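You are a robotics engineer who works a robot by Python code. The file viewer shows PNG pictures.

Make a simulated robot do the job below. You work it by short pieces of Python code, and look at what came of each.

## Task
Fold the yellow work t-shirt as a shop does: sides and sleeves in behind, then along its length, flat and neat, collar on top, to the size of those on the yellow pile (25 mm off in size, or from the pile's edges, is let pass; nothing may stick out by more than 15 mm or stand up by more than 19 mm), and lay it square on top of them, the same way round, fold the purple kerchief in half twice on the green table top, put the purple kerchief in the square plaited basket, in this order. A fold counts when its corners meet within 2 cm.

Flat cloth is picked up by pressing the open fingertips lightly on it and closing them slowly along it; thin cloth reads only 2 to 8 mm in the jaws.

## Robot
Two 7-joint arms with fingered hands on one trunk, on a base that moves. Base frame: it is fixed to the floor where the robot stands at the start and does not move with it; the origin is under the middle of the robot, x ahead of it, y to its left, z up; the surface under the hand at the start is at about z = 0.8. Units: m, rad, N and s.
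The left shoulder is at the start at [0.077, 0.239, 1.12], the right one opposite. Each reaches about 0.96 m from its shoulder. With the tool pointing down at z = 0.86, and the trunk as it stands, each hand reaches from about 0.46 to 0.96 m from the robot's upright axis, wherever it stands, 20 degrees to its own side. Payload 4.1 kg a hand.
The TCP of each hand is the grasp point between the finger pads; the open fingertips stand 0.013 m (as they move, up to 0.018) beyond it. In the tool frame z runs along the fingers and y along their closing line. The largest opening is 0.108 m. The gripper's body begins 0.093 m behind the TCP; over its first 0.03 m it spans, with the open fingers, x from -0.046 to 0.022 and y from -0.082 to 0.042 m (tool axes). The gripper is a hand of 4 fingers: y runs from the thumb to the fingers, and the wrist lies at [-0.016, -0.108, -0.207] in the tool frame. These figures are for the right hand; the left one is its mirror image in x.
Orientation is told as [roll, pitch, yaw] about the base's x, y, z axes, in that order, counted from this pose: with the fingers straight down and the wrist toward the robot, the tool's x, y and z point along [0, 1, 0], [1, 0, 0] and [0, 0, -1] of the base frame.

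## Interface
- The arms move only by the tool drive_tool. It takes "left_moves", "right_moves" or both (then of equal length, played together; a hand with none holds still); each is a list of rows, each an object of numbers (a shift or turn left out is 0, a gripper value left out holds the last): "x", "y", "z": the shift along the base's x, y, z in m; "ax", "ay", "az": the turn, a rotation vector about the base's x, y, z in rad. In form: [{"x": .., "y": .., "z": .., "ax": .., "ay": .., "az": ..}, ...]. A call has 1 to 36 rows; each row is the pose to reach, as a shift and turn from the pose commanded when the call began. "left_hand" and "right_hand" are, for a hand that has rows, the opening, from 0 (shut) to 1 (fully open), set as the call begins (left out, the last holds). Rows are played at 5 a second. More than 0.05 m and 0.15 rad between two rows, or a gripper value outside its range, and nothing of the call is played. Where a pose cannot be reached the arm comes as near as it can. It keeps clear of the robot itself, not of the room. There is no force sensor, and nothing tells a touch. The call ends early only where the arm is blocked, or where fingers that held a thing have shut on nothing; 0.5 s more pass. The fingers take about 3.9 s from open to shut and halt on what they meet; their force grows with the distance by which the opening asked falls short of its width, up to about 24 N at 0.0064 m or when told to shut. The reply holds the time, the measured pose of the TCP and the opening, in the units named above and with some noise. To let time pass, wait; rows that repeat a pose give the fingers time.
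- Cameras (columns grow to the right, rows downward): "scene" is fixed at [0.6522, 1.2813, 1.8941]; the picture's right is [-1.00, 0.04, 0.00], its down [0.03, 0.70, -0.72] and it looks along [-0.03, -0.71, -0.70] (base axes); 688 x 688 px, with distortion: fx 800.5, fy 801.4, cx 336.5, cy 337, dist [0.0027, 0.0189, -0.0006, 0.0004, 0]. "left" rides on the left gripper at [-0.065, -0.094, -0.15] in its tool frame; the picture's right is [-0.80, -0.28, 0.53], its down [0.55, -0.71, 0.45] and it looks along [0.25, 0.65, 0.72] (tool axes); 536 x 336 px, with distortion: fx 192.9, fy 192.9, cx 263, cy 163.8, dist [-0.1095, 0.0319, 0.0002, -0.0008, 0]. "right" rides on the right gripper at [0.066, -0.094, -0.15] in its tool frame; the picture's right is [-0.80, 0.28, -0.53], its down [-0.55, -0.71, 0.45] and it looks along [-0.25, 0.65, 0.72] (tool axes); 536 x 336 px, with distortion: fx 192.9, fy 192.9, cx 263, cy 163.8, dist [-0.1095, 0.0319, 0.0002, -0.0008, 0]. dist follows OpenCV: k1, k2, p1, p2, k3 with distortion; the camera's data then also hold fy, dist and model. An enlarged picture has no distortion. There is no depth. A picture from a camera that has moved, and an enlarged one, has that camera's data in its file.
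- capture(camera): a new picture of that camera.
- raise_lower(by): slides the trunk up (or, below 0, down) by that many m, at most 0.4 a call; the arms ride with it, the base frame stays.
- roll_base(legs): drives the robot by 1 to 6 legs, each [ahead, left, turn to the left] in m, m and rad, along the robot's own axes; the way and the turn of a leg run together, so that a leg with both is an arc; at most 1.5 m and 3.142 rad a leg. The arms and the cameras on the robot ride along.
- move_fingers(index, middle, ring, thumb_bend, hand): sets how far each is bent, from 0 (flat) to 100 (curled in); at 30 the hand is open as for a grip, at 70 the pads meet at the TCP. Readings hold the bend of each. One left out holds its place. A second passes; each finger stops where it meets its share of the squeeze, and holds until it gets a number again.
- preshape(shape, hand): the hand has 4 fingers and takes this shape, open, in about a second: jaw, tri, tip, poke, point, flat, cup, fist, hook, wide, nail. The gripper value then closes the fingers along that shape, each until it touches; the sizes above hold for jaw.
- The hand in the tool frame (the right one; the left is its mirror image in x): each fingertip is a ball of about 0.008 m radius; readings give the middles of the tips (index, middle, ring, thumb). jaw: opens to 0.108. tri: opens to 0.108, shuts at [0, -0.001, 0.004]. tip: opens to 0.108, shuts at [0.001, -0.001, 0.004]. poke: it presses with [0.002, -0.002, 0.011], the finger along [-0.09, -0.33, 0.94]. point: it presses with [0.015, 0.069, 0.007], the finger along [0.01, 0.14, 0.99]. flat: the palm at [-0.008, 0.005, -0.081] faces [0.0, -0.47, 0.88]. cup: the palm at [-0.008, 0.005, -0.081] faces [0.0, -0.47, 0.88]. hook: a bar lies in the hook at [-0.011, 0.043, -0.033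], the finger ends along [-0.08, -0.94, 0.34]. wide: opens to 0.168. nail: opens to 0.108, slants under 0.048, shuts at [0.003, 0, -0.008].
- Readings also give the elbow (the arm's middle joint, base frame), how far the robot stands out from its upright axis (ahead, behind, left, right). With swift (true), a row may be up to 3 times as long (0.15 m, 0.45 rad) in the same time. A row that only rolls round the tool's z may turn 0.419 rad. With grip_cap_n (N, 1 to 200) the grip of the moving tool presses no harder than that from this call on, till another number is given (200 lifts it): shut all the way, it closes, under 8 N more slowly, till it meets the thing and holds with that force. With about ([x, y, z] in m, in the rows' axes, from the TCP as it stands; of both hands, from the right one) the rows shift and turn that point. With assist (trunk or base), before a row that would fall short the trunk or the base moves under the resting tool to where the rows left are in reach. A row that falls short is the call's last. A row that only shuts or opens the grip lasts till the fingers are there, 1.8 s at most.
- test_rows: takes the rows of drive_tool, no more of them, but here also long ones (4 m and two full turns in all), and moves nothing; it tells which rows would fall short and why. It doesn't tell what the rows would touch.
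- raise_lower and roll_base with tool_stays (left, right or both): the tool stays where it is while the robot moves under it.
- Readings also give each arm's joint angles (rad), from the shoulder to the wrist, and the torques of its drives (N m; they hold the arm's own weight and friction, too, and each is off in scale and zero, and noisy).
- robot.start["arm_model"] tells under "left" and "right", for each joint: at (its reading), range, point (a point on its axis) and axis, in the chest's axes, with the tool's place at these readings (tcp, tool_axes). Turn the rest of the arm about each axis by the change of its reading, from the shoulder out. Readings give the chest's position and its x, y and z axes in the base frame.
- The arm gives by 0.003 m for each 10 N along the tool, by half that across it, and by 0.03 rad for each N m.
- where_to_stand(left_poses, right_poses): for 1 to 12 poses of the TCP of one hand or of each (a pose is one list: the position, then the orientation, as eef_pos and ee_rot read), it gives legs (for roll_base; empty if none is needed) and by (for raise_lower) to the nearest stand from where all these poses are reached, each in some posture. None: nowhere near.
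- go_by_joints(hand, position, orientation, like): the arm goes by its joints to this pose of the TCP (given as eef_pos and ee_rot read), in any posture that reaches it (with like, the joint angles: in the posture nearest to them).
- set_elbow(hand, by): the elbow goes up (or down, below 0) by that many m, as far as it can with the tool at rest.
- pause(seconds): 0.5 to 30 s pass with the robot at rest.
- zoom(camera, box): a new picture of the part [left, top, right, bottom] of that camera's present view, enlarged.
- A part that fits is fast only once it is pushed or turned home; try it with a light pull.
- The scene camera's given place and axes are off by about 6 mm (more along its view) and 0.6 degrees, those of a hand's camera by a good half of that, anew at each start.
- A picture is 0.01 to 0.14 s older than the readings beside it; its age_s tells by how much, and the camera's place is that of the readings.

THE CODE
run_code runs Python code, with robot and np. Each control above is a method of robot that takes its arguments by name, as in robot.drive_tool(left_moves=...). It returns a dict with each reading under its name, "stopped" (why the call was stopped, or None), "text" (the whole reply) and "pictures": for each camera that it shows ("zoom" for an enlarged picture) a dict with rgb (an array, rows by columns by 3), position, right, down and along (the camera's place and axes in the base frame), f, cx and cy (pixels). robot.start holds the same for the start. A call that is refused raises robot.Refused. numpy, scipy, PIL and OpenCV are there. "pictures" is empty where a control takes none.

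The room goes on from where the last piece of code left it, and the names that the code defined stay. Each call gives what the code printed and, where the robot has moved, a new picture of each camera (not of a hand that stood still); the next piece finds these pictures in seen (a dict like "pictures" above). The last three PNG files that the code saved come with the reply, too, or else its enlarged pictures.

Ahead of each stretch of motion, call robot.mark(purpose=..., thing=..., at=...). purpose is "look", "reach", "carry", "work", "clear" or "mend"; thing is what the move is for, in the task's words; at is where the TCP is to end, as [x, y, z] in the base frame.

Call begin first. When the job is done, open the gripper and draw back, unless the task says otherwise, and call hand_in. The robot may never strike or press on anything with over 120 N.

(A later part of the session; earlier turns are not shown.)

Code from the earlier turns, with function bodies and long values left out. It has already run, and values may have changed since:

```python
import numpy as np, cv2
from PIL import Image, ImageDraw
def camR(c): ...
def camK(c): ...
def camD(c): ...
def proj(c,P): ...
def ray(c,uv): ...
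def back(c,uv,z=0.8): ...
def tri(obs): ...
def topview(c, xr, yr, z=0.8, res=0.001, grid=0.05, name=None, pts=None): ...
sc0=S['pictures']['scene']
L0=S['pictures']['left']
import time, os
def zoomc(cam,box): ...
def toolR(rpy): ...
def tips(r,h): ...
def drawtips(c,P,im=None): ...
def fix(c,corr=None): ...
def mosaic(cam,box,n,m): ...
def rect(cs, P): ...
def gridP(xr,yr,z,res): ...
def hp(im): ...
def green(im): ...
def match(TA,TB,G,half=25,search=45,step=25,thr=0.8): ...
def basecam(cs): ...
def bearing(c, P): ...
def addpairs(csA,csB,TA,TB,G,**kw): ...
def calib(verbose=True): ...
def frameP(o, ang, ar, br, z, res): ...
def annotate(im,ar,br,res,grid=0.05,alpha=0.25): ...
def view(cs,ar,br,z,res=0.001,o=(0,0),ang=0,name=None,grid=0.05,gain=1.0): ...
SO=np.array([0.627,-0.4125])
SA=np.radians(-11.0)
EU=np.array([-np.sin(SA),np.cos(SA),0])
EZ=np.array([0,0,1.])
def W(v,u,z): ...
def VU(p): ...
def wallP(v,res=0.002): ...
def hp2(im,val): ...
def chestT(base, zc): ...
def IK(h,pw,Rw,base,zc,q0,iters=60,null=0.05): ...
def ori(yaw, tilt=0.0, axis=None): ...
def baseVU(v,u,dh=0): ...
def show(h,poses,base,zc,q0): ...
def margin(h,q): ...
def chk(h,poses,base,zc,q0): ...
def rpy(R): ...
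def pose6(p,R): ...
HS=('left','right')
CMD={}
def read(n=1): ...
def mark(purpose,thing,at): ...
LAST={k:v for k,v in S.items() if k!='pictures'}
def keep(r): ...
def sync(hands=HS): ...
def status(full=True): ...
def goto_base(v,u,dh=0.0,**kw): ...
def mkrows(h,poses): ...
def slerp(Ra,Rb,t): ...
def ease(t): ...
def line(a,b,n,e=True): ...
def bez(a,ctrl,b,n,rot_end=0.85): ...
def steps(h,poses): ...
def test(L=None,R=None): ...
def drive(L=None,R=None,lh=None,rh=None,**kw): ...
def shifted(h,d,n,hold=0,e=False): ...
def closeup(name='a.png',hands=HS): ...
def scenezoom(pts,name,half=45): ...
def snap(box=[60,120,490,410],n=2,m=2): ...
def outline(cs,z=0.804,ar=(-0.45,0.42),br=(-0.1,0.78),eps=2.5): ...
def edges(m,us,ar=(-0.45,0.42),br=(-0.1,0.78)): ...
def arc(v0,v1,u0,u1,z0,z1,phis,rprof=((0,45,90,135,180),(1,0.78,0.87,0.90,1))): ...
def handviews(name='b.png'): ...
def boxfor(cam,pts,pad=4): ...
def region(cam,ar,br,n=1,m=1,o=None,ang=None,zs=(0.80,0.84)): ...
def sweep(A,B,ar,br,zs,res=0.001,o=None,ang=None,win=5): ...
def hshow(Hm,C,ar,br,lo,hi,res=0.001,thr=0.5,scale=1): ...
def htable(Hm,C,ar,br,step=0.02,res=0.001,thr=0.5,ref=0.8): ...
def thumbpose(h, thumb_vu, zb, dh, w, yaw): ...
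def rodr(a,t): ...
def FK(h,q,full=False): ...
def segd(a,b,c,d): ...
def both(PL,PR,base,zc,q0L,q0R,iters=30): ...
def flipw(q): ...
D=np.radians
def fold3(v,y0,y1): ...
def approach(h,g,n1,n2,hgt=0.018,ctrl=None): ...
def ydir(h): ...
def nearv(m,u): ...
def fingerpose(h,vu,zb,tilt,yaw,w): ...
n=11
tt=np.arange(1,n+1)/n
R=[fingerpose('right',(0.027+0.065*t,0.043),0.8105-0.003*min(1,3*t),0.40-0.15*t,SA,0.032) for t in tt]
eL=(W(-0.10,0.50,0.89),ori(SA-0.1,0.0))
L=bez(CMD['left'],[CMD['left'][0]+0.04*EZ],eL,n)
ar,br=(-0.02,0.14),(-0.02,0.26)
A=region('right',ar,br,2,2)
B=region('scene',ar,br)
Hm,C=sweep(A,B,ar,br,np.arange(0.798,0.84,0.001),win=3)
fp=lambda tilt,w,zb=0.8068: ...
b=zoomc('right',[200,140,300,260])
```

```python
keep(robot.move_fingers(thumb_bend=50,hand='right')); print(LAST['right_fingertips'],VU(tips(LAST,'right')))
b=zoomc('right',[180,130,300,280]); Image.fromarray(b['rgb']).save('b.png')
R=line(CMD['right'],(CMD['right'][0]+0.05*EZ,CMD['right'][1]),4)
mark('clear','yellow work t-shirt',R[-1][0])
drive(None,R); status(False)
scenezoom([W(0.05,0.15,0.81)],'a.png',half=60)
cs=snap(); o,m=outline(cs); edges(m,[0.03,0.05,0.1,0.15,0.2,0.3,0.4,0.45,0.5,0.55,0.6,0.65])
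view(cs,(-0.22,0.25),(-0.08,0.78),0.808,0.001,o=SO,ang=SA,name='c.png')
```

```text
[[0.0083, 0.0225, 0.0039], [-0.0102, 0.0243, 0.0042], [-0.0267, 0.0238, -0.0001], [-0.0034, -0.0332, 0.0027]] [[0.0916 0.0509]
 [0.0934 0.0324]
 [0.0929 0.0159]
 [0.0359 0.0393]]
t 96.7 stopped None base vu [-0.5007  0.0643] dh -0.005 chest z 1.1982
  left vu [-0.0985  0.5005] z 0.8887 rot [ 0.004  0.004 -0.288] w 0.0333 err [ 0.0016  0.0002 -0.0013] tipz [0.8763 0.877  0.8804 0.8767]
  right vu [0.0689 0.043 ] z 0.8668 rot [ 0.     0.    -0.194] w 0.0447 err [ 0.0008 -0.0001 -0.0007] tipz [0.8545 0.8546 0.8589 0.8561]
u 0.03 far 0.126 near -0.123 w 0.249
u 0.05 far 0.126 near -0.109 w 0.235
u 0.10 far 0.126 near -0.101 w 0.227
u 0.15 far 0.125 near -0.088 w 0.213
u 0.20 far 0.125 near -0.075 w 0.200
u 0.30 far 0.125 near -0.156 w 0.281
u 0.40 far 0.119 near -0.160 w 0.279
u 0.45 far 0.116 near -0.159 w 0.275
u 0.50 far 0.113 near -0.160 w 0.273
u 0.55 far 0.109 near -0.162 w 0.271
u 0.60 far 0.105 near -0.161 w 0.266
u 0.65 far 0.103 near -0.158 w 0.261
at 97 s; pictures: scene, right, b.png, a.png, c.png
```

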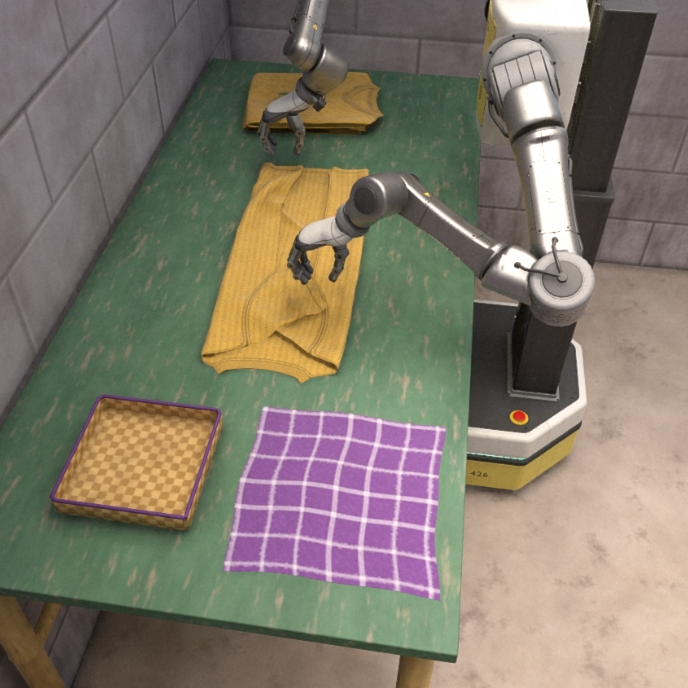

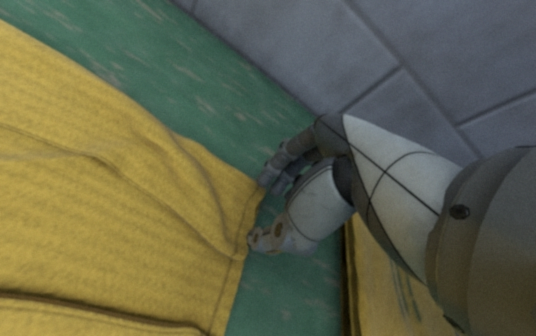

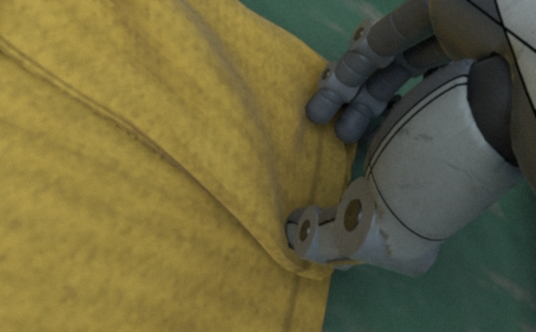

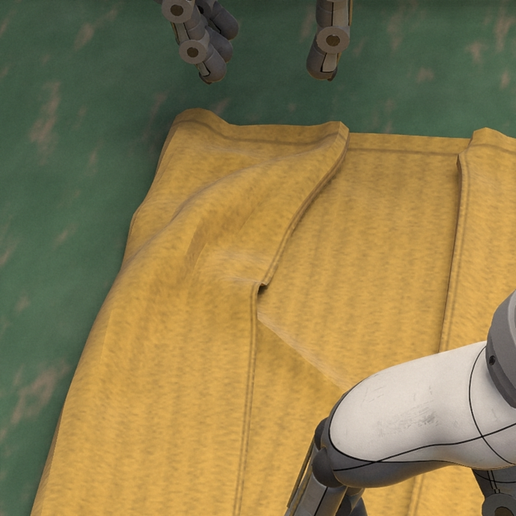

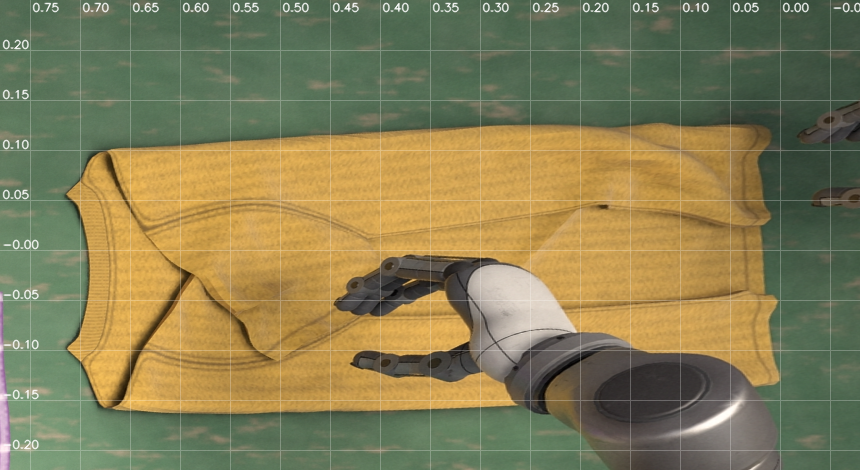

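```python
qL=np.array(LAST['left_joint angles']); qR=np.array(LAST['right_joint angles']); qRn=flipw(qR); print(qL,qR,qRn)
import itertools
def evalb(PL,PR,base,zc,q0L,q0R,iters=25):
    q={'left':q0L,'right':q0R}; score=9; info={}
    cp,cR=chestT(base,zc); dmin=9; dch=9
    for k,(a,b) in enumerate(zip(PL,PR)):
        seg={}
        for h,(p,R) in (('left',a),('right',b)):
            q[h],e,pts=IK(h,p,R,base,zc,q[h],iters=50 if k==0 else iters)
            if e>0.002: return -1,None
            m=margin(h,q[h]); m[3]=min(2.5*(2.513-q[h][3]),q[h][3]-0.45); score=min(score,m.min(),(pts[3][2]-0.88)*5)
            seg[h]=[(pts[2],pts[3]),(pts[3],pts[5]),(pts[5],p+R@np.array([0,0,-0.08]))]
            for s in seg[h][1:]: dch=min(dch,segd(*s,cp+cR@np.array([0.03,0.07,-0.1]),cp+cR@np.array([0.03,-0.07,-0.1])))
        dmin=min(dmin,min(segd(*s,*t) for s in seg['left'] for t in seg['right']))
    score=min(score,(dmin-0.13)*8,(dch-0.17)*8)
    return score,(round(dmin,2),round(dch,2),np.round(q['left'],2),np.round(q['right'],2))
def search(PL,PR,q0L,q0R,bvs,bus,dhs,zcs,top=4):
    out=[]
    for bv,bu,dh,zc in itertools.product(bvs,bus,dhs,zcs):
        s,i=evalb(PL,PR,baseVU(bv,bu,D(dh)),zc,q0L,q0R)
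        if s>0: out.append((s,bv,bu,dh,zc,i))
    out.sort(key=lambda x:-x[0])
    for o in out[:top]: print('   %.2f'%o[0],*o[1:5],*o[5])
    return out
def f3(v0,v1,y0,y1): 
    return [(W(v0+(v1-v0)*t,0.05+0.57*t,z),ori(SA+D(y0+(y1-y0)*t))) for t,z in ((0,0.815),(0.25,0.97),(0.5,1.07),(0.75,0.99),(1,0.84))]
t0=time.time()
far=lambda y0,y1: f3(0.105,0.085,y0,y1); near=lambda y0,y1: f3(-0.115,-0.14,y0,y1)
for nm,A_,B_ in (('Lfar -80/ Rnear 80',far(-80,-70),near(75,85)),('Lnear -80/ Rfar 80',near(-80,-70),far(75,85)),('Lnear 80/ Rfar 80',near(80,80),far(80,80)),('Lfar -80/ Rnear -80',far(-80,-80),near(-80,-80))):
    for wn,qr in (('flipped',qR),('normal',qRn)):
        print(nm,wn); search(A_,B_,qL,qr,(-0.5,-0.56,-0.62),(0.1,0.2,0.3,0.4,0.5),(-40,-20,0,20,40),(1.2,),top=3)
print(time.time()-t0)
```

```text
[-0.412  1.054  0.161  2.499  0.756 -1.213  0.543] [ 1.63   0.621 -1.754  1.855 -2.264  1.171 -1.306] [ 1.63    0.621  -1.754   1.855   0.8776 -1.171   1.8356]
Lfar -80/ Rnear 80 flipped
   0.11 -0.5 0.3 0 1.2 0.22 0.33 [ 0.67  1.22 -0.84  1.85  1.69 -0.92 -0.67] [ 2.25 -0.29 -2.13  1.38 -1.99 -0.04 -1.78]
   0.07 -0.5 0.1 20 1.2 0.14 0.32 [ 1.03  0.76 -0.83  0.99  1.82 -1.37 -1.31] [ 1.54 -0.16 -1.59  0.82 -1.62  0.62 -2.93]
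   0.07 -0.56 0.3 0 1.2 0.22 0.36 [ 0.77  1.09 -0.83  1.61  1.72 -1.02 -0.76] [ 2.24 -0.32 -2.24  1.25 -2.24 -0.17 -1.49]
Lfar -80/ Rnear 80 normal
   0.32 -0.5 0.5 -20 1.2 0.22 0.32 [ 0.5   1.42 -0.95  2.21  1.14 -0.62  0.1 ] [ 1.9   0.02 -2.15  1.81 -0.32 -0.13  2.1 ]
   0.21 -0.56 0.4 -20 1.2 0.22 0.35 [ 0.34  1.45 -0.65  1.96  1.64 -0.71 -0.46] [ 1.91 -0.19 -2.09  1.42 -0.1   0.09  2.01]
   0.21 -0.5 0.4 -20 1.2 0.22 0.31 [ 0.22  1.58 -0.68  2.16  1.52 -0.55 -0.32] [ 1.96 -0.19 -2.07  1.65  0.08 -0.12  1.86]
Lnear -80/ Rfar 80 flipped
Lnear -80/ Rfar 80 normal
   0.33 -0.5 0.1 40 1.2 0.22 0.32 [ 0.97  0.84 -0.98  1.59  1.84 -1.28 -1.16] [ 1.33  0.44 -1.51  1.17  1.29 -0.63  0.35]
   0.18 -0.56 0.3 20 1.2 0.22 0.35 [ 0.86  1.1  -1.13  2.14  1.53 -0.87 -0.51] [ 1.46  0.38 -1.86  0.91 -0.73  0.51  2.37]
   0.07 -0.56 0.2 40 1.2 0.22 0.32 [ 1.05  0.69 -1.09  1.65  1.75 -1.16 -0.94] [ 1.35  0.67 -1.71  0.99 -1.05  0.5   2.67]
Lnear 80/ Rfar 80 flipped
Lnear 80/ Rfar 80 normal
Lfar -80/ Rnear -80 flipped
Lfar -80/ Rnear -80 normal
12.884679794311523
at 97 s; pictures: none, as the robot has not moved
```

```python
t0=time.time()
def P3(v,u,z,y,t=0): return (W(v,u,z),ori(SA+D(y),t,np.array([-np.sin(SA+D(y)),np.cos(SA+D(y)),0])))
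for wn,qr in (('flipped',qR),('normal',qRn)):
    for y in (90,70):
        print('start 3',wn,y); search([P3(-0.115,0.04,0.815,y),P3(-0.115,0.2,1.02,y)],[P3(0.105,0.05,0.815,y),P3(0.105,0.2,1.02,y)],qL,qr,(-0.5,-0.58,-0.66),(-0.4,-0.3,-0.2,-0.1),(20,40,60),(1.2,),top=3)
        print('end 3 + grasp 4',wn,y); search([P3(-0.135,0.45,1.02,y),P3(-0.14,0.62,0.84,y),P3(-0.135,0.37,0.815,y),P3(-0.135,0.5,1.2,y)],[P3(0.09,0.45,1.02,y),P3(0.085,0.63,0.84,y),P3(0.1,0.37,0.815,y),P3(0.1,0.5,1.2,y)],qL,qr,(-0.46,-0.52,-0.58),(-0.2,-0.1,0.0,0.1,0.2),(20,40,60),(1.2,),top=3)
    def PB(x,y,z,t=0): return (np.array([x,y,z]),ori(D(-2),t,np.array([0,1.,0])))
    print('lay',wn); search([PB(0.45,-0.585,1.2),PB(0.6,-0.585,1.05),PB(0.79,-0.59,0.86,0.3)],[PB(0.45,-0.81,1.2),PB(0.6,-0.81,1.05),PB(0.785,-0.815,0.86,0.3)],qL,qr,(-0.55,-0.62,-0.7),(-0.4,-0.3,-0.2,-0.1,0),(-10,10,30),(1.2,),top=3)
print(time.time()-t0)
c=fix(dict(sc0,cam='scene')); 
print(tri([(c,(414,680)),(fix(dict(L0,cam='left')),(180,283))]))
```

```text
start 3 flipped 90
end 3 + grasp 4 flipped 90
start 3 flipped 70
   0.16 -0.5 -0.4 60 1.2 0.22 0.37 [ 1.21  0.29 -0.91  1.57  0.54 -1.8   1.34] [ 1.54  0.89 -1.54  1.   -1.5   0.83 -2.84]
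end 3 + grasp 4 flipped 70
   0.26 -0.46 0.0 60 1.2 0.22 0.35 [ 1.97  0.71 -1.4   1.97  1.4  -1.58  1.85] [ 1.79  1.18 -1.46  1.38 -1.49  1.12 -2.69]
   0.17 -0.52 0.1 60 1.2 0.22 0.32 [ 2.11  0.48 -1.42  1.89  1.5  -1.59  2.01] [ 1.7   1.45 -1.4   1.53 -1.43  1.13 -2.83]
   0.17 -0.46 0.1 60 1.2 0.22 0.27 [ 2.11  0.62 -1.41  2.1   1.53 -1.59  2.08] [ 1.71  1.43 -1.34  1.68 -1.51  1.18 -2.64]
lay flipped
   0.28 -0.55 -0.2 10 1.2 0.23 0.4 [ 1.49  0.24 -1.61  1.06  1.31 -1.09  1.22] [ 1.3   0.91 -1.5   1.01 -1.58  0.96 -2.72]
   0.08 -0.55 -0.1 10 1.2 0.23 0.39 [ 1.53 -0.05 -1.59  0.73  1.38 -1.11  1.16] [ 1.22  1.05 -1.47  0.99 -1.49  0.92 -2.93]
start 3 normal 90
   0.19 -0.58 -0.4 60 1.2 0.22 0.36 [ 1.46  0.08 -1.09  1.07  0.68 -1.75  1.65] [ 1.64  0.79 -2.23  0.64 -0.21  0.76  2.3 ]
   0.05 -0.58 -0.3 60 1.2 0.22 0.33 [ 1.47  0.06 -1.15  1.33  0.77 -1.92  1.89] [ 1.87  1.04 -2.52  1.23  0.01  0.48  2.09]
end 3 + grasp 4 normal 90
   0.27 -0.52 0.0 60 1.2 0.22 0.39 [ 2.12  0.47 -1.56  1.65  1.57 -1.63  2.07] [ 1.6   1.19 -1.2   1.54  1.69 -1.14  0.22]
   0.24 -0.52 0.1 60 1.2 0.22 0.33 [ 2.26  0.4  -1.55  1.76  1.72 -1.63  2.26] [ 1.56  1.46 -1.18  1.84  1.75 -1.11  0.25]
   0.20 -0.46 0.0 60 1.2 0.22 0.36 [ 2.13  0.63 -1.56  1.87  1.58 -1.63  2.14] [ 1.63  1.2  -1.22  1.72  1.63 -1.13  0.41]
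start 3 normal 70
   0.35 -0.58 -0.4 60 1.2 0.22 0.38 [ 1.41  0.19 -1.09  1.25  0.7  -1.59  1.4 ] [ 1.45  0.88 -1.41  1.16  1.4  -0.87  0.5 ]
   0.23 -0.58 -0.3 60 1.2 0.22 0.35 [ 1.42  0.16 -1.15  1.48  0.73 -1.76  1.62] [ 1.42  1.19 -1.47  1.59  1.31 -0.82  0.69]
   0.21 -0.5 -0.4 60 1.2 0.22 0.37 [ 1.21  0.29 -0.91  1.57  0.54 -1.8   1.34] [ 1.44  0.91 -1.4   1.43  1.21 -0.94  0.8 ]
end 3 + grasp 4 normal 70
   0.40 -0.58 0.0 60 1.2 0.22 0.4 [ 1.96  0.39 -1.38  1.52  1.34 -1.58  1.7 ] [ 1.6   1.18 -1.23  1.47  1.5  -1.18  0.51]
   0.33 -0.52 0.0 60 1.2 0.22 0.38 [ 1.97  0.56 -1.4   1.76  1.38 -1.58  1.79] [ 1.6   1.2  -1.23  1.65  1.44 -1.21  0.69]
   0.27 -0.58 0.1 60 1.2 0.22 0.35 [ 2.1   0.34 -1.41  1.65  1.47 -1.59  1.92] [ 1.53  1.45 -1.18  1.77  1.54 -1.17  0.55]
lay normal
   0.28 -0.55 0 -10 1.2 0.23 0.43 [ 1.5   0.33 -1.66  1.12  1.32 -1.15  1.54] [ 1.34  0.51 -1.39  0.73  1.53 -1.02  0.15]
   0.12 -0.55 -0.1 -10 1.2 0.23 0.41 [ 1.45  0.59 -1.66  1.4   1.24 -1.12  1.58] [ 1.37  0.45 -1.43  0.88  1.44 -1.02  0.41]
9.682201147079468
(array([0.5453, 0.8419, 0.8147]), [np.float64(0.024340539567494705), np.float64(0.024340539567494917)])
at 97 s; pictures: none, as the robot has not moved
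```

```python
t0=time.time()
for y in (85,70):
    print('start',y); search([P3(0.10,0.05,0.815,-y),P3(0.10,0.2,1.02,-y)],[P3(-0.11,0.04,0.815,y),P3(-0.11,0.2,1.02,y)],qL,qR,(-0.5,-0.56,-0.62),(-0.05,0.065,0.15,0.25),(-20,0,20),(1.2,),top=5)
    print('end',y); search([P3(0.085,0.45,1.02,-y),P3(0.08,0.62,0.84,-y)],[P3(-0.13,0.45,1.02,y),P3(-0.135,0.62,0.84,y)],qL,qR,(-0.5,-0.56,-0.62),(0.15,0.25,0.35,0.45,0.55),(-20,0,20),(1.2,),top=5)
for yl,yr in ((70,60),(75,70),(60,60)):
    print('single',yl,yr); search(f3(0.10,0.08,-yl,-yl),f3(-0.11,-0.135,yr,yr),qL,qR,(-0.5,-0.54,-0.58),(0.15,0.2,0.25,0.3,0.35),(-10,0,10,20),(1.2,),top=3)
print(time.time()-t0)
```

```text
start 85
   0.45 -0.5 -0.05 20 1.2 0.21 0.35 [ 1.27  0.66 -0.88  1.52  1.84 -1.39 -0.77] [ 1.79  0.68 -1.56  1.95 -1.74  0.73 -2.48]
   0.45 -0.5 0.065 20 1.2 0.21 0.36 [ 1.33  0.5  -0.94  1.57  1.74 -1.3  -0.57] [ 1.74  0.97 -1.56  2.23 -1.78  0.72 -2.5 ]
   0.38 -0.5 0.065 0 1.2 0.21 0.36 [ 1.06  0.97 -0.77  1.93  1.73 -1.26 -0.39] [ 2.51  0.31 -2.19  1.96 -2.07 -0.17 -1.82]
   0.33 -0.5 0.065 -20 1.2 0.21 0.34 [ 0.53  1.47 -0.36  2.17  1.84 -1.12 -0.37] [ 2.64  0.02 -2.04  1.71 -2.25 -0.38 -1.63]
   0.32 -0.5 0.15 0 1.2 0.21 0.35 [ 1.14  0.81 -0.84  1.92  1.61 -1.24 -0.24] [ 2.45  0.52 -2.24  2.13 -2.14 -0.13 -1.95]
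end 85
   0.56 -0.5 0.25 20 1.2 0.2 0.37 [ 1.02  0.7  -0.93  1.32  1.79 -1.33 -1.18] [ 1.72  0.18 -1.83  1.51 -2.    0.49 -2.23]
   0.40 -0.5 0.35 20 1.2 0.22 0.34 [ 1.04  0.62 -1.    1.48  1.7  -1.22 -0.96] [ 1.59  0.42 -1.73  1.85 -2.26  0.66 -2.12]
   0.34 -0.56 0.25 20 1.2 0.18 0.42 [ 1.14  0.51 -0.9   0.92  1.78 -1.41 -1.35] [ 1.64  0.25 -1.81  1.38 -1.76  0.44 -2.61]
   0.31 -0.5 0.45 0 1.2 0.22 0.33 [ 0.8   0.97 -0.93  1.9   1.56 -1.02 -0.59] [ 1.78  0.24 -1.88  1.84 -2.2   0.4  -2.19]
   0.28 -0.5 0.55 -20 1.2 0.22 0.33 [ 0.52  1.24 -0.81  2.15  1.35 -0.84 -0.25] [ 2.02  0.04 -2.03  1.78 -2.21  0.04 -2.19]
start 70
   0.49 -0.5 0.15 0 1.2 0.21 0.35 [ 1.09  0.83 -0.85  2.02  1.39 -1.22  0.1 ] [ 1.85  0.8  -1.62  2.19 -1.8   0.66 -2.4 ]
   0.48 -0.5 -0.05 0 1.2 0.21 0.34 [ 0.88  1.19 -0.62  1.98  1.72 -1.22 -0.33] [ 1.92  0.28 -1.52  1.72 -1.73  0.75 -2.36]
   0.47 -0.5 0.065 0 1.2 0.21 0.35 [ 1.    0.99 -0.75  2.04  1.52 -1.21 -0.06] [ 1.84  0.57 -1.52  2.02 -1.81  0.75 -2.33]
   0.44 -0.56 -0.05 20 1.2 0.19 0.38 [ 1.3   0.57 -0.87  1.36  1.69 -1.32 -0.6 ] [ 1.73  0.7  -1.49  1.88 -1.84  0.87 -2.31]
   0.43 -0.56 0.065 20 1.2 0.21 0.39 [ 1.36  0.43 -0.95  1.42  1.61 -1.23 -0.4 ] [ 1.63  1.   -1.45  2.16 -1.86  0.88 -2.35]
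end 70
   0.57 -0.56 0.35 20 1.2 0.21 0.37 [ 1.06  0.53 -0.97  1.32  1.59 -1.13 -0.78] [ 1.54  0.46 -1.68  1.8  -2.29  0.78 -2.  ]
   0.54 -0.5 0.25 20 1.2 0.2 0.35 [ 0.96  0.75 -0.91  1.47  1.68 -1.17 -0.88] [ 1.65  0.16 -1.71  1.57 -2.2   0.78 -1.9 ]
   0.47 -0.5 0.45 0 1.2 0.21 0.31 [ 0.77  1.01 -0.97  1.99  1.32 -0.91 -0.21] [ 1.59  0.27 -1.69  1.92 -2.33  0.77 -2.02]
   0.46 -0.56 0.35 0 1.2 0.21 0.38 [ 0.75  1.02 -0.81  1.7   1.59 -1.02 -0.61] [ 1.75  0.06 -1.8   1.46 -1.97  0.5  -2.25]
   0.44 -0.62 0.35 20 1.2 0.19 0.43 [ 1.18  0.33 -0.9   0.89  1.62 -1.2  -1.  ] [ 1.57  0.51 -1.75  1.65 -2.13  0.61 -2.18]
single 70 60
   0.29 -0.58 0.2 10 1.2 0.17 0.39 [ 0.96  0.83 -0.81  1.14  1.78 -1.25 -1.1 ] [ 1.66 -0.11 -1.7   1.02 -1.87  0.67 -2.28]
   0.29 -0.54 0.3 0 1.2 0.21 0.35 [ 0.73  1.15 -0.84  1.71  1.71 -0.97 -0.72] [ 1.76 -0.09 -1.73  1.37 -2.06  0.67 -2.01]
   0.27 -0.54 0.2 10 1.2 0.19 0.35 [ 0.87  0.94 -0.82  1.36  1.78 -1.19 -1.02] [ 1.69 -0.13 -1.69  1.12 -1.97  0.72 -2.12]
single 75 70
   0.31 -0.58 0.2 10 1.2 0.17 0.39 [ 0.98  0.8  -0.81  1.07  1.8  -1.31 -1.21] [ 1.63 -0.09 -1.71  0.99 -1.7   0.58 -2.61]
   0.29 -0.54 0.2 10 1.2 0.19 0.36 [ 0.9   0.92 -0.81  1.31  1.81 -1.26 -1.12] [ 1.69 -0.11 -1.73  1.1  -1.81  0.59 -2.4 ]
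   0.29 -0.54 0.25 10 1.2 0.2 0.37 [ 0.91  0.91 -0.87  1.43  1.78 -1.18 -0.99] [ 1.72  0.   -1.77  1.31 -1.95  0.58 -2.2 ]
single 60 60
   0.29 -0.58 0.2 10 1.2 0.18 0.39 [ 0.92  0.88 -0.84  1.27  1.72 -1.11 -0.88] [ 1.66 -0.11 -1.7   1.02 -1.87  0.67 -2.28]
   0.29 -0.54 0.3 0 1.2 0.2 0.35 [ 0.72  1.19 -0.9   1.8   1.59 -0.84 -0.47] [ 1.76 -0.09 -1.73  1.37 -2.06  0.67 -2.01]
   0.27 -0.54 0.2 10 1.2 0.19 0.35 [ 0.84  0.99 -0.84  1.46  1.72 -1.06 -0.8 ] [ 1.69 -0.13 -1.69  1.12 -1.97  0.72 -2.12]
10.743345975875854
at 97 s; pictures: none, as the robot has not moved
```

```python
def clearance(L,R):
    b=LAST['robot x, y, heading']; zc=LAST['chest position'][2]; q={h:np.array(LAST[h+'_joint angles']) for h in HS}; out=[]
    for a,c in zip(L,R):
        seg={}
        for h,(p,Rm) in (('left',a),('right',c)):
            q[h],e,pts=IK(h,p,Rm,b,zc,q[h],iters=12,null=0.01)
            seg[h]=[(pts[3],pts[5]),(pts[5],p+Rm@np.array([0,0,-0.08])),(p+Rm@np.array([0,0.04,-0.06]),p)]
        out.append(min(segd(*s,*t) for s in seg['left'] for t in seg['right']))
    print('clearance',np.round(out,2))
hL=P3(0.100,0.058,0.853,-75); hR=P3(-0.113,0.046,0.853,75)
L=bez(CMD['left'],[W(0.08,0.36,0.93),W(0.10,0.08,0.91)],hL,17,0.95); R=bez(CMD['right'],[W(-0.06,0.03,0.90),W(-0.113,0.04,0.885)],hR,17,0.95)
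clearance(L,R)
if test(L,R):
    mark('reach','yellow work t-shirt',W(0.10,0.058,0.815))
    drive(L,R,0.046/0.108,0.046/0.108); status()
    A=region('left',(-0.17,0.16),(-0.04,0.14),2,1); B=region('right',(-0.17,0.16),(-0.04,0.14),2,1); Cc=region('scene',(-0.17,0.16),(-0.04,0.14))
    Image.fromarray(np.hstack([view(x,(-0.17,0.16),(-0.04,0.14),0.808,0.0005,o=SO,ang=SA,grid=0.02) for x in (A,B,Cc)])).save('a.png')
```

```text
clearance [0.45 0.42 0.39 0.35 0.31 0.27 0.24 0.21 0.19 0.18 0.18 0.18 0.19 0.2  0.2  0.2  0.2 ]
L steps [0.044 0.09 ]
R steps [0.019 0.097]
every row is in reach
t 101.3 stopped None base vu [-0.5007  0.0643] dh -0.005 chest z 1.1995
  left vu [0.102  0.0583] z 0.8519 rot [-0.002  0.005 -1.503] w 0.0453 err [ 0.0021 -0.0001 -0.0011] tipz [0.8394 0.84   0.8441 0.8414]
     q [0.819, 0.506, -0.84, 1.817, 1.079, -1.227, -0.145] elbow [0.586, 0.031, 0.989] tq [20.53, 4.87, 8.0, 4.46, -0.85, 0.78, 0.05]
  right vu [-0.1116  0.0455] z 0.8522 rot [0.002 0.    1.114] w 0.0447 err [ 0.0012 -0.0007 -0.0008] tipz [0.8406 0.8399 0.8448 0.8414]
     q [1.714, 0.735, -1.983, 2.229, -2.517, 0.457, -2.016] elbow [0.52, -0.681, 1.301] tq [20.16, 3.45, 7.17, 0.44, 0.33, -0.52, -0.29]
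at 101 s; pictures: scene, right, left, a.png
```

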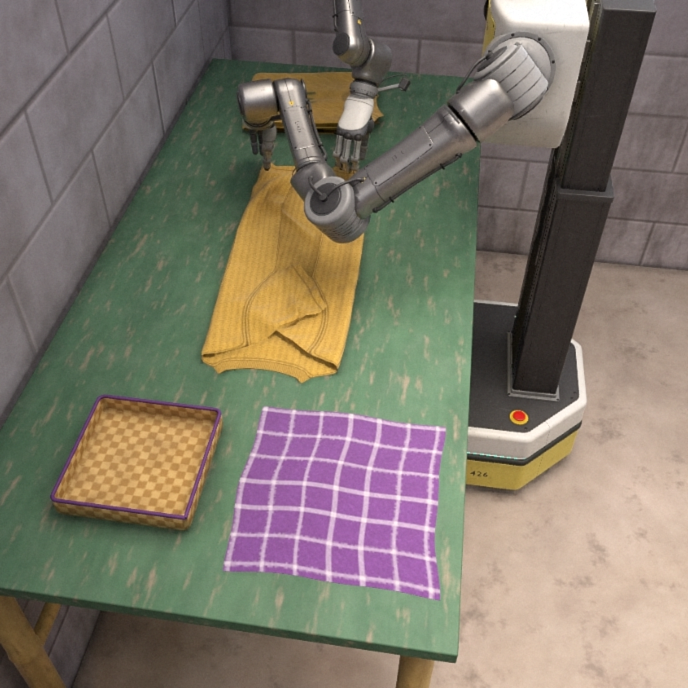

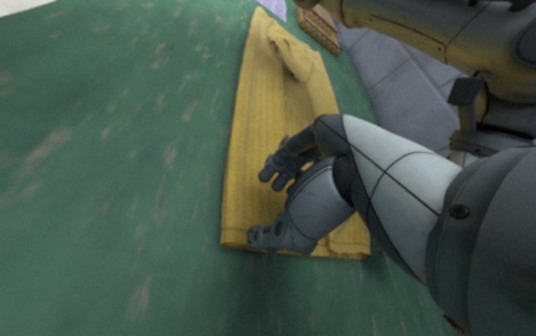

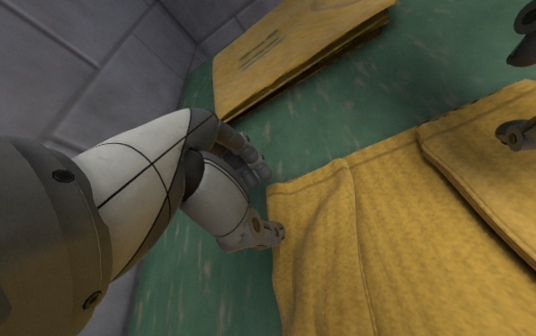

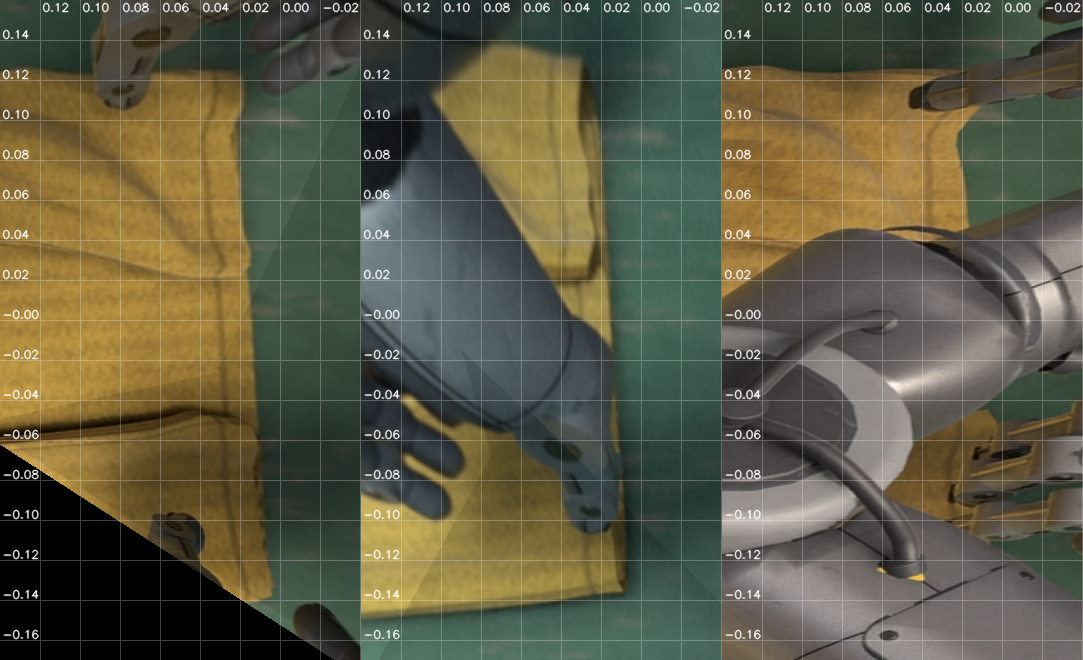

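```python
gL=P3(0.097,0.061,0.8153,-75,-0.012); gR=P3(-0.115,0.048,0.8150,75,-0.012)
L=line(CMD['left'],gL,5); R=line(CMD['right'],gR,5)
drive(L,R); status(False); print(VU(tips(LAST,'left')),VU(tips(LAST,'right'))); closeup('a.png')
mark('work','yellow work t-shirt',CMD['left'][0]-0.02*ydir('left'))
drive(shifted('left',-0.021*ydir('left'),8,3),shifted('right',0.022*ydir('right'),8,3),0,0); status(False); print(LAST['left_fingertips'],LAST['right_fingertips']); print(VU(tips(LAST,'left')),VU(tips(LAST,'right')))
closeup('b.png')
a=zoomc('left',[440,60,536,160]); Image.fromarray(a['rgb']).save('c.png')
```

```text
t 102.7 stopped None base vu [-0.5007  0.0643] dh -0.005 chest z 1.1994
  left vu [0.0984 0.061 ] z 0.8167 rot [ 0.003 -0.016 -1.503] w 0.0456 err [ 0.0013 -0.0003  0.0014] tipz [0.8048 0.8055 0.8097 0.8056]
  right vu [-0.1138  0.048 ] z 0.8164 rot [-0.004 -0.009  1.113] w 0.045 err [ 0.0011 -0.0003  0.0014] tipz [0.805  0.8044 0.8095 0.8052]
[[0.0987 0.0303]
 [0.1156 0.0342]
 [0.1333 0.038 ]
 [0.0936 0.0917]] [[-0.1154  0.0793]
 [-0.0963  0.0746]
 [-0.0798  0.071 ]
 [-0.1189  0.0166]]
t 105.4 stopped None base vu [-0.5007  0.0643] dh -0.005 chest z 1.1991
  left vu [0.0937 0.0808] z 0.8174 rot [ 0.003 -0.017 -1.503] w 0.0 err [ 0.002  -0.0009  0.0021] tipz [0.8042 0.8042 0.8097 0.805 ]
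  right vu [-0.1087  0.0689] z 0.8167 rot [-0.003 -0.009  1.115] w 0.0 err [ 0.0005 -0.0004  0.0017] tipz [0.8047 0.8049 0.8071 0.8055]
[[-0.0102, 0.0043, 0.0052], [0.0099, 0.0077, 0.0054], [0.0271, 0.0012, -0.0002], [0.0, -0.0135, 0.0042]] [[0.0081, 0.0015, 0.004], [-0.0116, 0.004, 0.0039], [-0.0267, 0.0014, 0.0017], [0.0, -0.0151, 0.0031]]
[[0.085  0.0739]
 [0.1053 0.0758]
 [0.1202 0.0866]
 [0.0903 0.0937]] [[-0.1162  0.0725]
 [-0.0965  0.0698]
 [-0.0826  0.0633]
 [-0.1127  0.0544]]
at 106 s; pictures: scene, right, left, a.png, b.png, c.png
```

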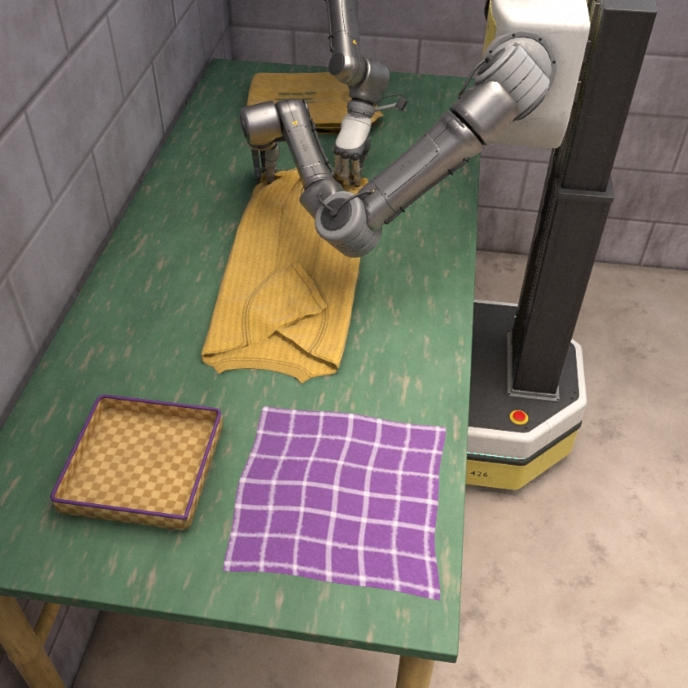

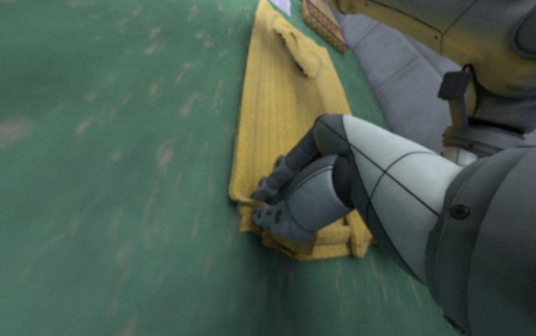

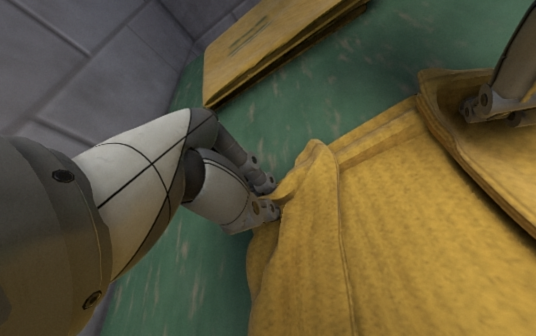

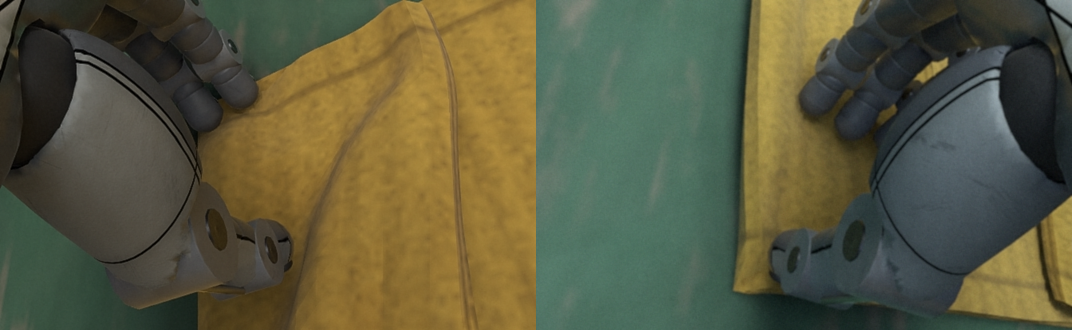

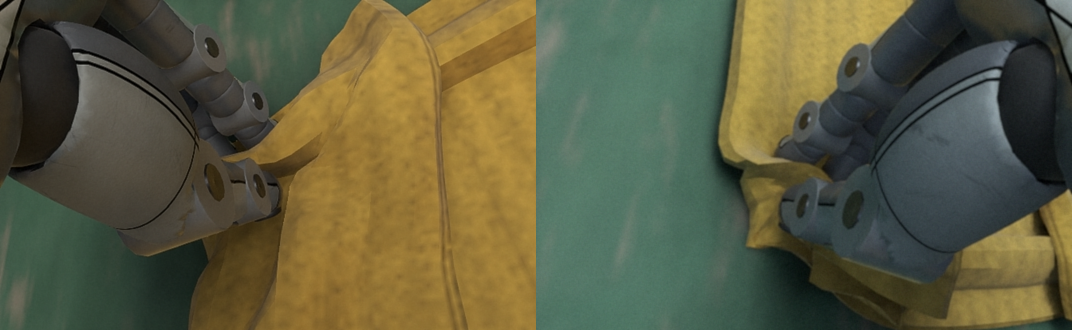

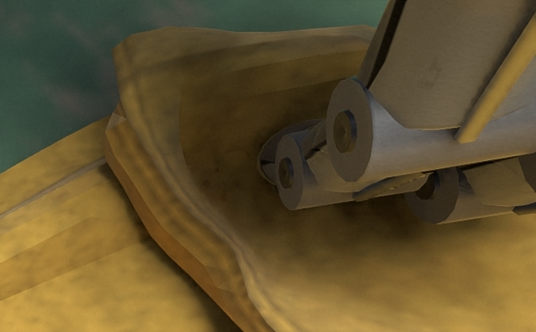

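```python
qL=np.array(LAST['left_joint angles']); qR=np.array(LAST['right_joint angles'])
for y in (75,90):
  for bu in (0.30,0.34,0.38,0.42):
    du=bu-0.064
    print(y,bu,both([P3(0.08,0.2+du,1.0,-75),P3(0.074,0.605,0.845,-y)],[P3(-0.122,0.19+du,1.0,75),P3(-0.129,0.612,0.845,y)],baseVU(-0.5,bu),1.2,qL,qR)[:2])
a0,b0=CMD['left'],CMD['right']
eL=P3(0.088,0.20,1.0,-75); eR=P3(-0.115,0.193,1.0,75)
L=bez(a0,[a0[0]+0.035*EU+0.075*EZ],eL,12); R=bez(b0,[b0[0]+0.035*EU+0.075*EZ],eR,12)
if test(L,R):
    mark('work','yellow work t-shirt',W(0.074,0.605,0.845))
    drive(L,R); status()
    Image.fromarray(zoomc('scene',[150,60,450,390])['rgb']).save('a.png')
```

```text
75 0.3 (np.True_, 'l m 0.84 e 0.000 q4 1.87-2.08 | r m 0.33 e 0.000 q4 1.43-2.05 | arms 0.20 chest 0.34 ez 1.10 elbow u 0.06')
75 0.34 (np.True_, 'l m 0.84 e 0.000 q4 1.92-2.08 | r m 0.42 e 0.000 q4 1.58-2.05 | arms 0.20 chest 0.34 ez 1.09 elbow u 0.10')
75 0.38 (np.True_, 'l m 0.84 e 0.000 q4 1.96-2.08 | r m 0.52 e 0.000 q4 1.71-2.05 | arms 0.20 chest 0.33 ez 1.08 elbow u 0.14')
75 0.42 (np.True_, 'l m 0.84 e 0.000 q4 1.98-2.08 | r m 0.62 e 0.000 q4 1.83-2.05 | arms 0.20 chest 0.33 ez 1.07 elbow u 0.18')
90 0.3 (np.True_, 'l m 0.82 e 0.000 q4 1.77-2.08 | r m 0.04 e 0.000 q4 1.36-2.05 | arms 0.20 chest 0.34 ez 1.10 elbow u 0.06')
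90 0.34 (np.True_, 'l m 0.84 e 0.000 q4 1.82-2.08 | r m 0.17 e 0.000 q4 1.49-2.05 | arms 0.20 chest 0.34 ez 1.09 elbow u 0.10')
90 0.38 (np.True_, 'l m 0.84 e 0.000 q4 1.86-2.08 | r m 0.41 e 0.000 q4 1.61-2.05 | arms 0.20 chest 0.34 ez 1.08 elbow u 0.14')
90 0.42 (np.True_, 'l m 0.84 e 0.000 q4 1.88-2.08 | r m 0.54 e 0.000 q4 1.73-2.05 | arms 0.20 chest 0.34 ez 1.08 elbow u 0.18')
L steps [0.024 0.001]
R steps [0.024 0.001]
every row is in reach
t 109.8 stopped None base vu [-0.5007  0.0643] dh -0.005 chest z 1.1993
  left vu [0.0902 0.2005] z 0.9982 rot [-0.005  0.    -1.501] w 0.0 err [ 0.0023  0.0001 -0.0018] tipz [0.9851 0.9836 0.9903 0.9861]
     q [0.862, 0.852, -0.557, 2.039, 1.466, -1.398, -0.169] elbow [0.589, 0.144, 1.073] tq [19.05, 9.56, 8.79, 1.95, -0.82, 0.92, 0.04]
  right vu [-0.1129  0.1934] z 0.9996 rot [ 0.002 -0.004  1.117] w 0.0 err [ 0.0022  0.     -0.0004] tipz [0.9872 0.9854 0.9901 0.9872]
     q [2.224, 0.478, -1.957, 2.03, -1.84, 0.253, -2.143] elbow [0.498, -0.525, 1.457] tq [18.3, 6.27, 7.3, -3.74, 0.42, -0.56, -0.26]
at 110 s; pictures: scene, right, left, a.png
```

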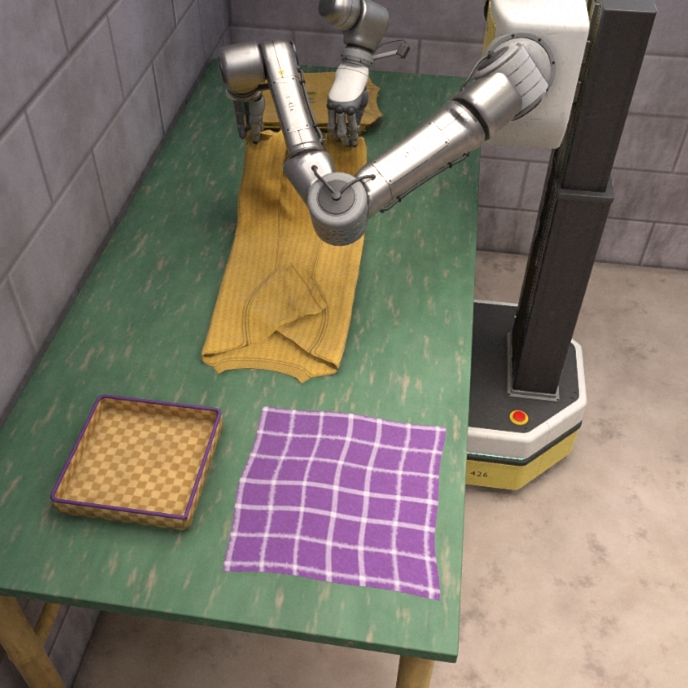

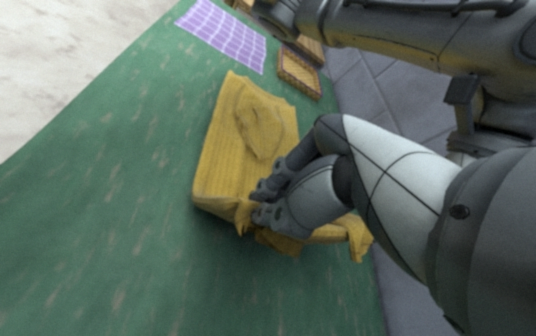

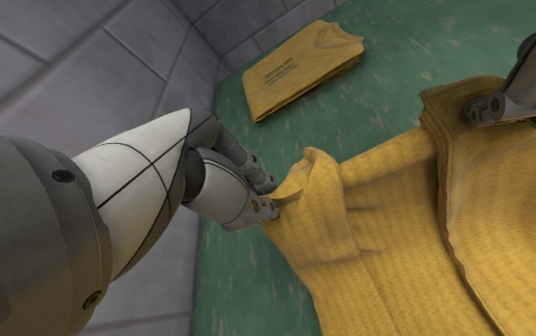

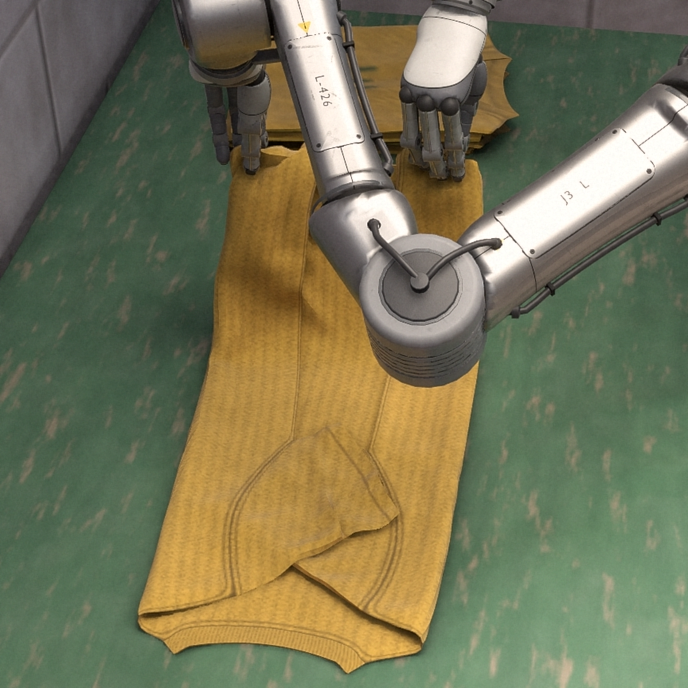

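```python
b=LAST['robot x, y, heading']; bv,bu=VU(b[:2])
r=goto_base(bv-0.010,bu+0.275,b[2]-SA); sync(); status()
Image.fromarray(zoomc('scene',[150,130,450,400])['rgb']).save('a.png')
```

```text
leg [-0.01137865866070438, 0.274946405917741, 0.0]
t 113.1 stopped None base vu [-0.5138  0.3388] dh -0.003 chest z 1.1993
  left vu [0.079  0.4724] z 0.9986 rot [-0.005  0.    -1.501] w 0.0 err [0. 0. 0.] tipz [0.9855 0.984  0.9907 0.9865]
     q [0.862, 0.852, -0.555, 2.039, 1.468, -1.398, -0.169] elbow [0.631, 0.413, 1.074] tq [19.74, 10.11, 8.8, 1.66, -0.82, 0.78, 0.08]
  right vu [-0.1234  0.465 ] z 0.9995 rot [0.    0.    1.117] w 0.0 err [0. 0. 0.] tipz [0.9871 0.9853 0.9901 0.9872]
     q [2.231, 0.475, -1.965, 2.025, -1.827, 0.246, -2.152] elbow [0.538, -0.254, 1.459] tq [18.17, 6.86, 6.82, -4.09, 0.47, -0.58, -0.32]
at 113 s; pictures: scene, right, left, a.png
```

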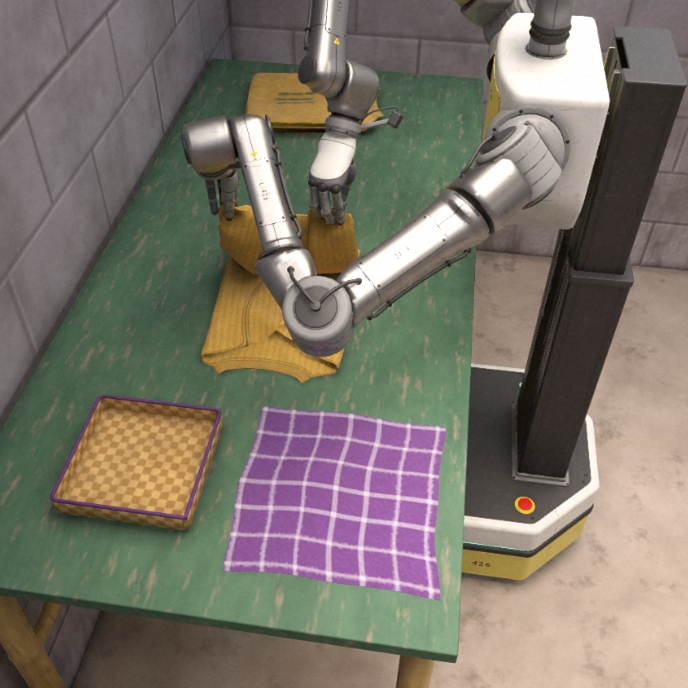

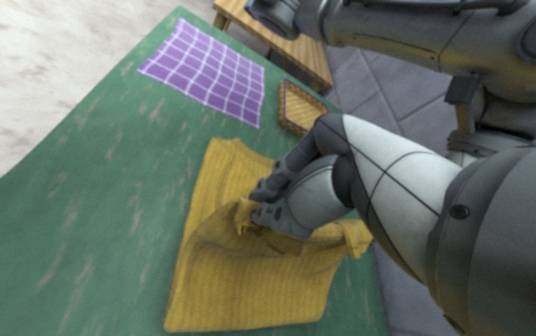

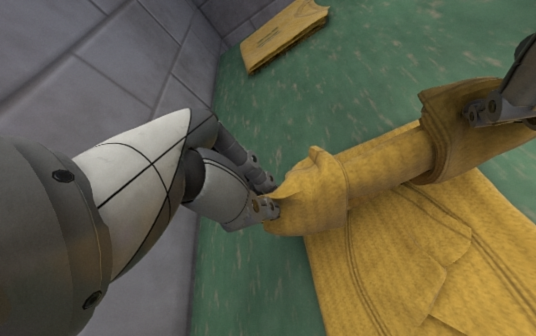

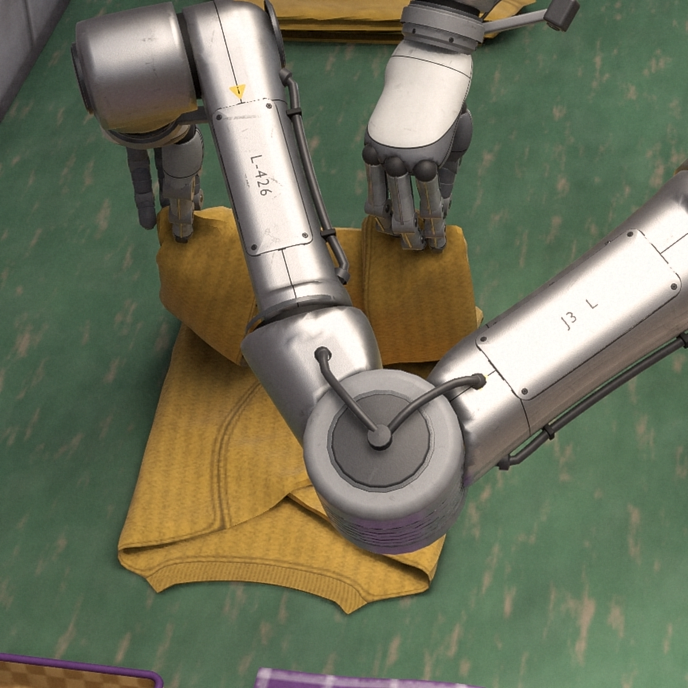

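```python
a0,b0=CMD['left'],CMD['right']
eL=P3(0.075,0.600,0.848,-85,-0.25); eR=P3(-0.129,0.607,0.845,80,0.2)
L=bez(a0,[W(0.076,0.56,0.94)],eL,13,1.0); R=bez(b0,[W(-0.127,0.563,0.94)],eR,13,1.0)
if test(L,R):
    drive(L,R); status()
    Image.fromarray(zoomc('scene',[150,180,420,400])['rgb']).save('a.png')
    ar,br=(-0.2,0.16),(0.28,0.74)
    A=region('left',ar,br,2,1); B=region('right',ar,br,2,1); Cc=region('scene',ar,br)
    Image.fromarray(np.hstack([view(x,ar,br,0.812,0.001,o=SO,ang=SA) for x in (A,B,Cc)])).save('b.png')
```

```text
L steps [0.019 0.028]
R steps [0.02 0.02]
every row is in reach
t 116.3 stopped None base vu [-0.5138  0.3387] dh -0.005 chest z 1.1992
  left vu [0.0746 0.6002] z 0.8478 rot [ 0.    -0.246 -1.674] w 0.0 err [-0.0004  0.0002 -0.0002] tipz [0.8362 0.8353 0.8403 0.8338]
     q [0.487, 0.904, -0.372, 1.735, 1.761, -1.283, -0.983] elbow [0.539, 0.475, 1.005] tq [16.92, 12.96, 8.1, 3.96, -0.08, 0.36, 0.13]
  right vu [-0.13    0.6073] z 0.8446 rot [-0.002  0.195  1.206] w 0.0 err [-0.0009  0.0004 -0.0004] tipz [0.8321 0.83   0.8352 0.835 ]
     q [1.904, -0.035, -1.93, 1.405, -1.382, 0.45, -2.763] elbow [0.596, -0.117, 1.281] tq [19.68, 9.03, 7.89, -3.4, 0.7, -0.8, -0.33]
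at 116 s; pictures: scene, right, left, a.png, b.png
```

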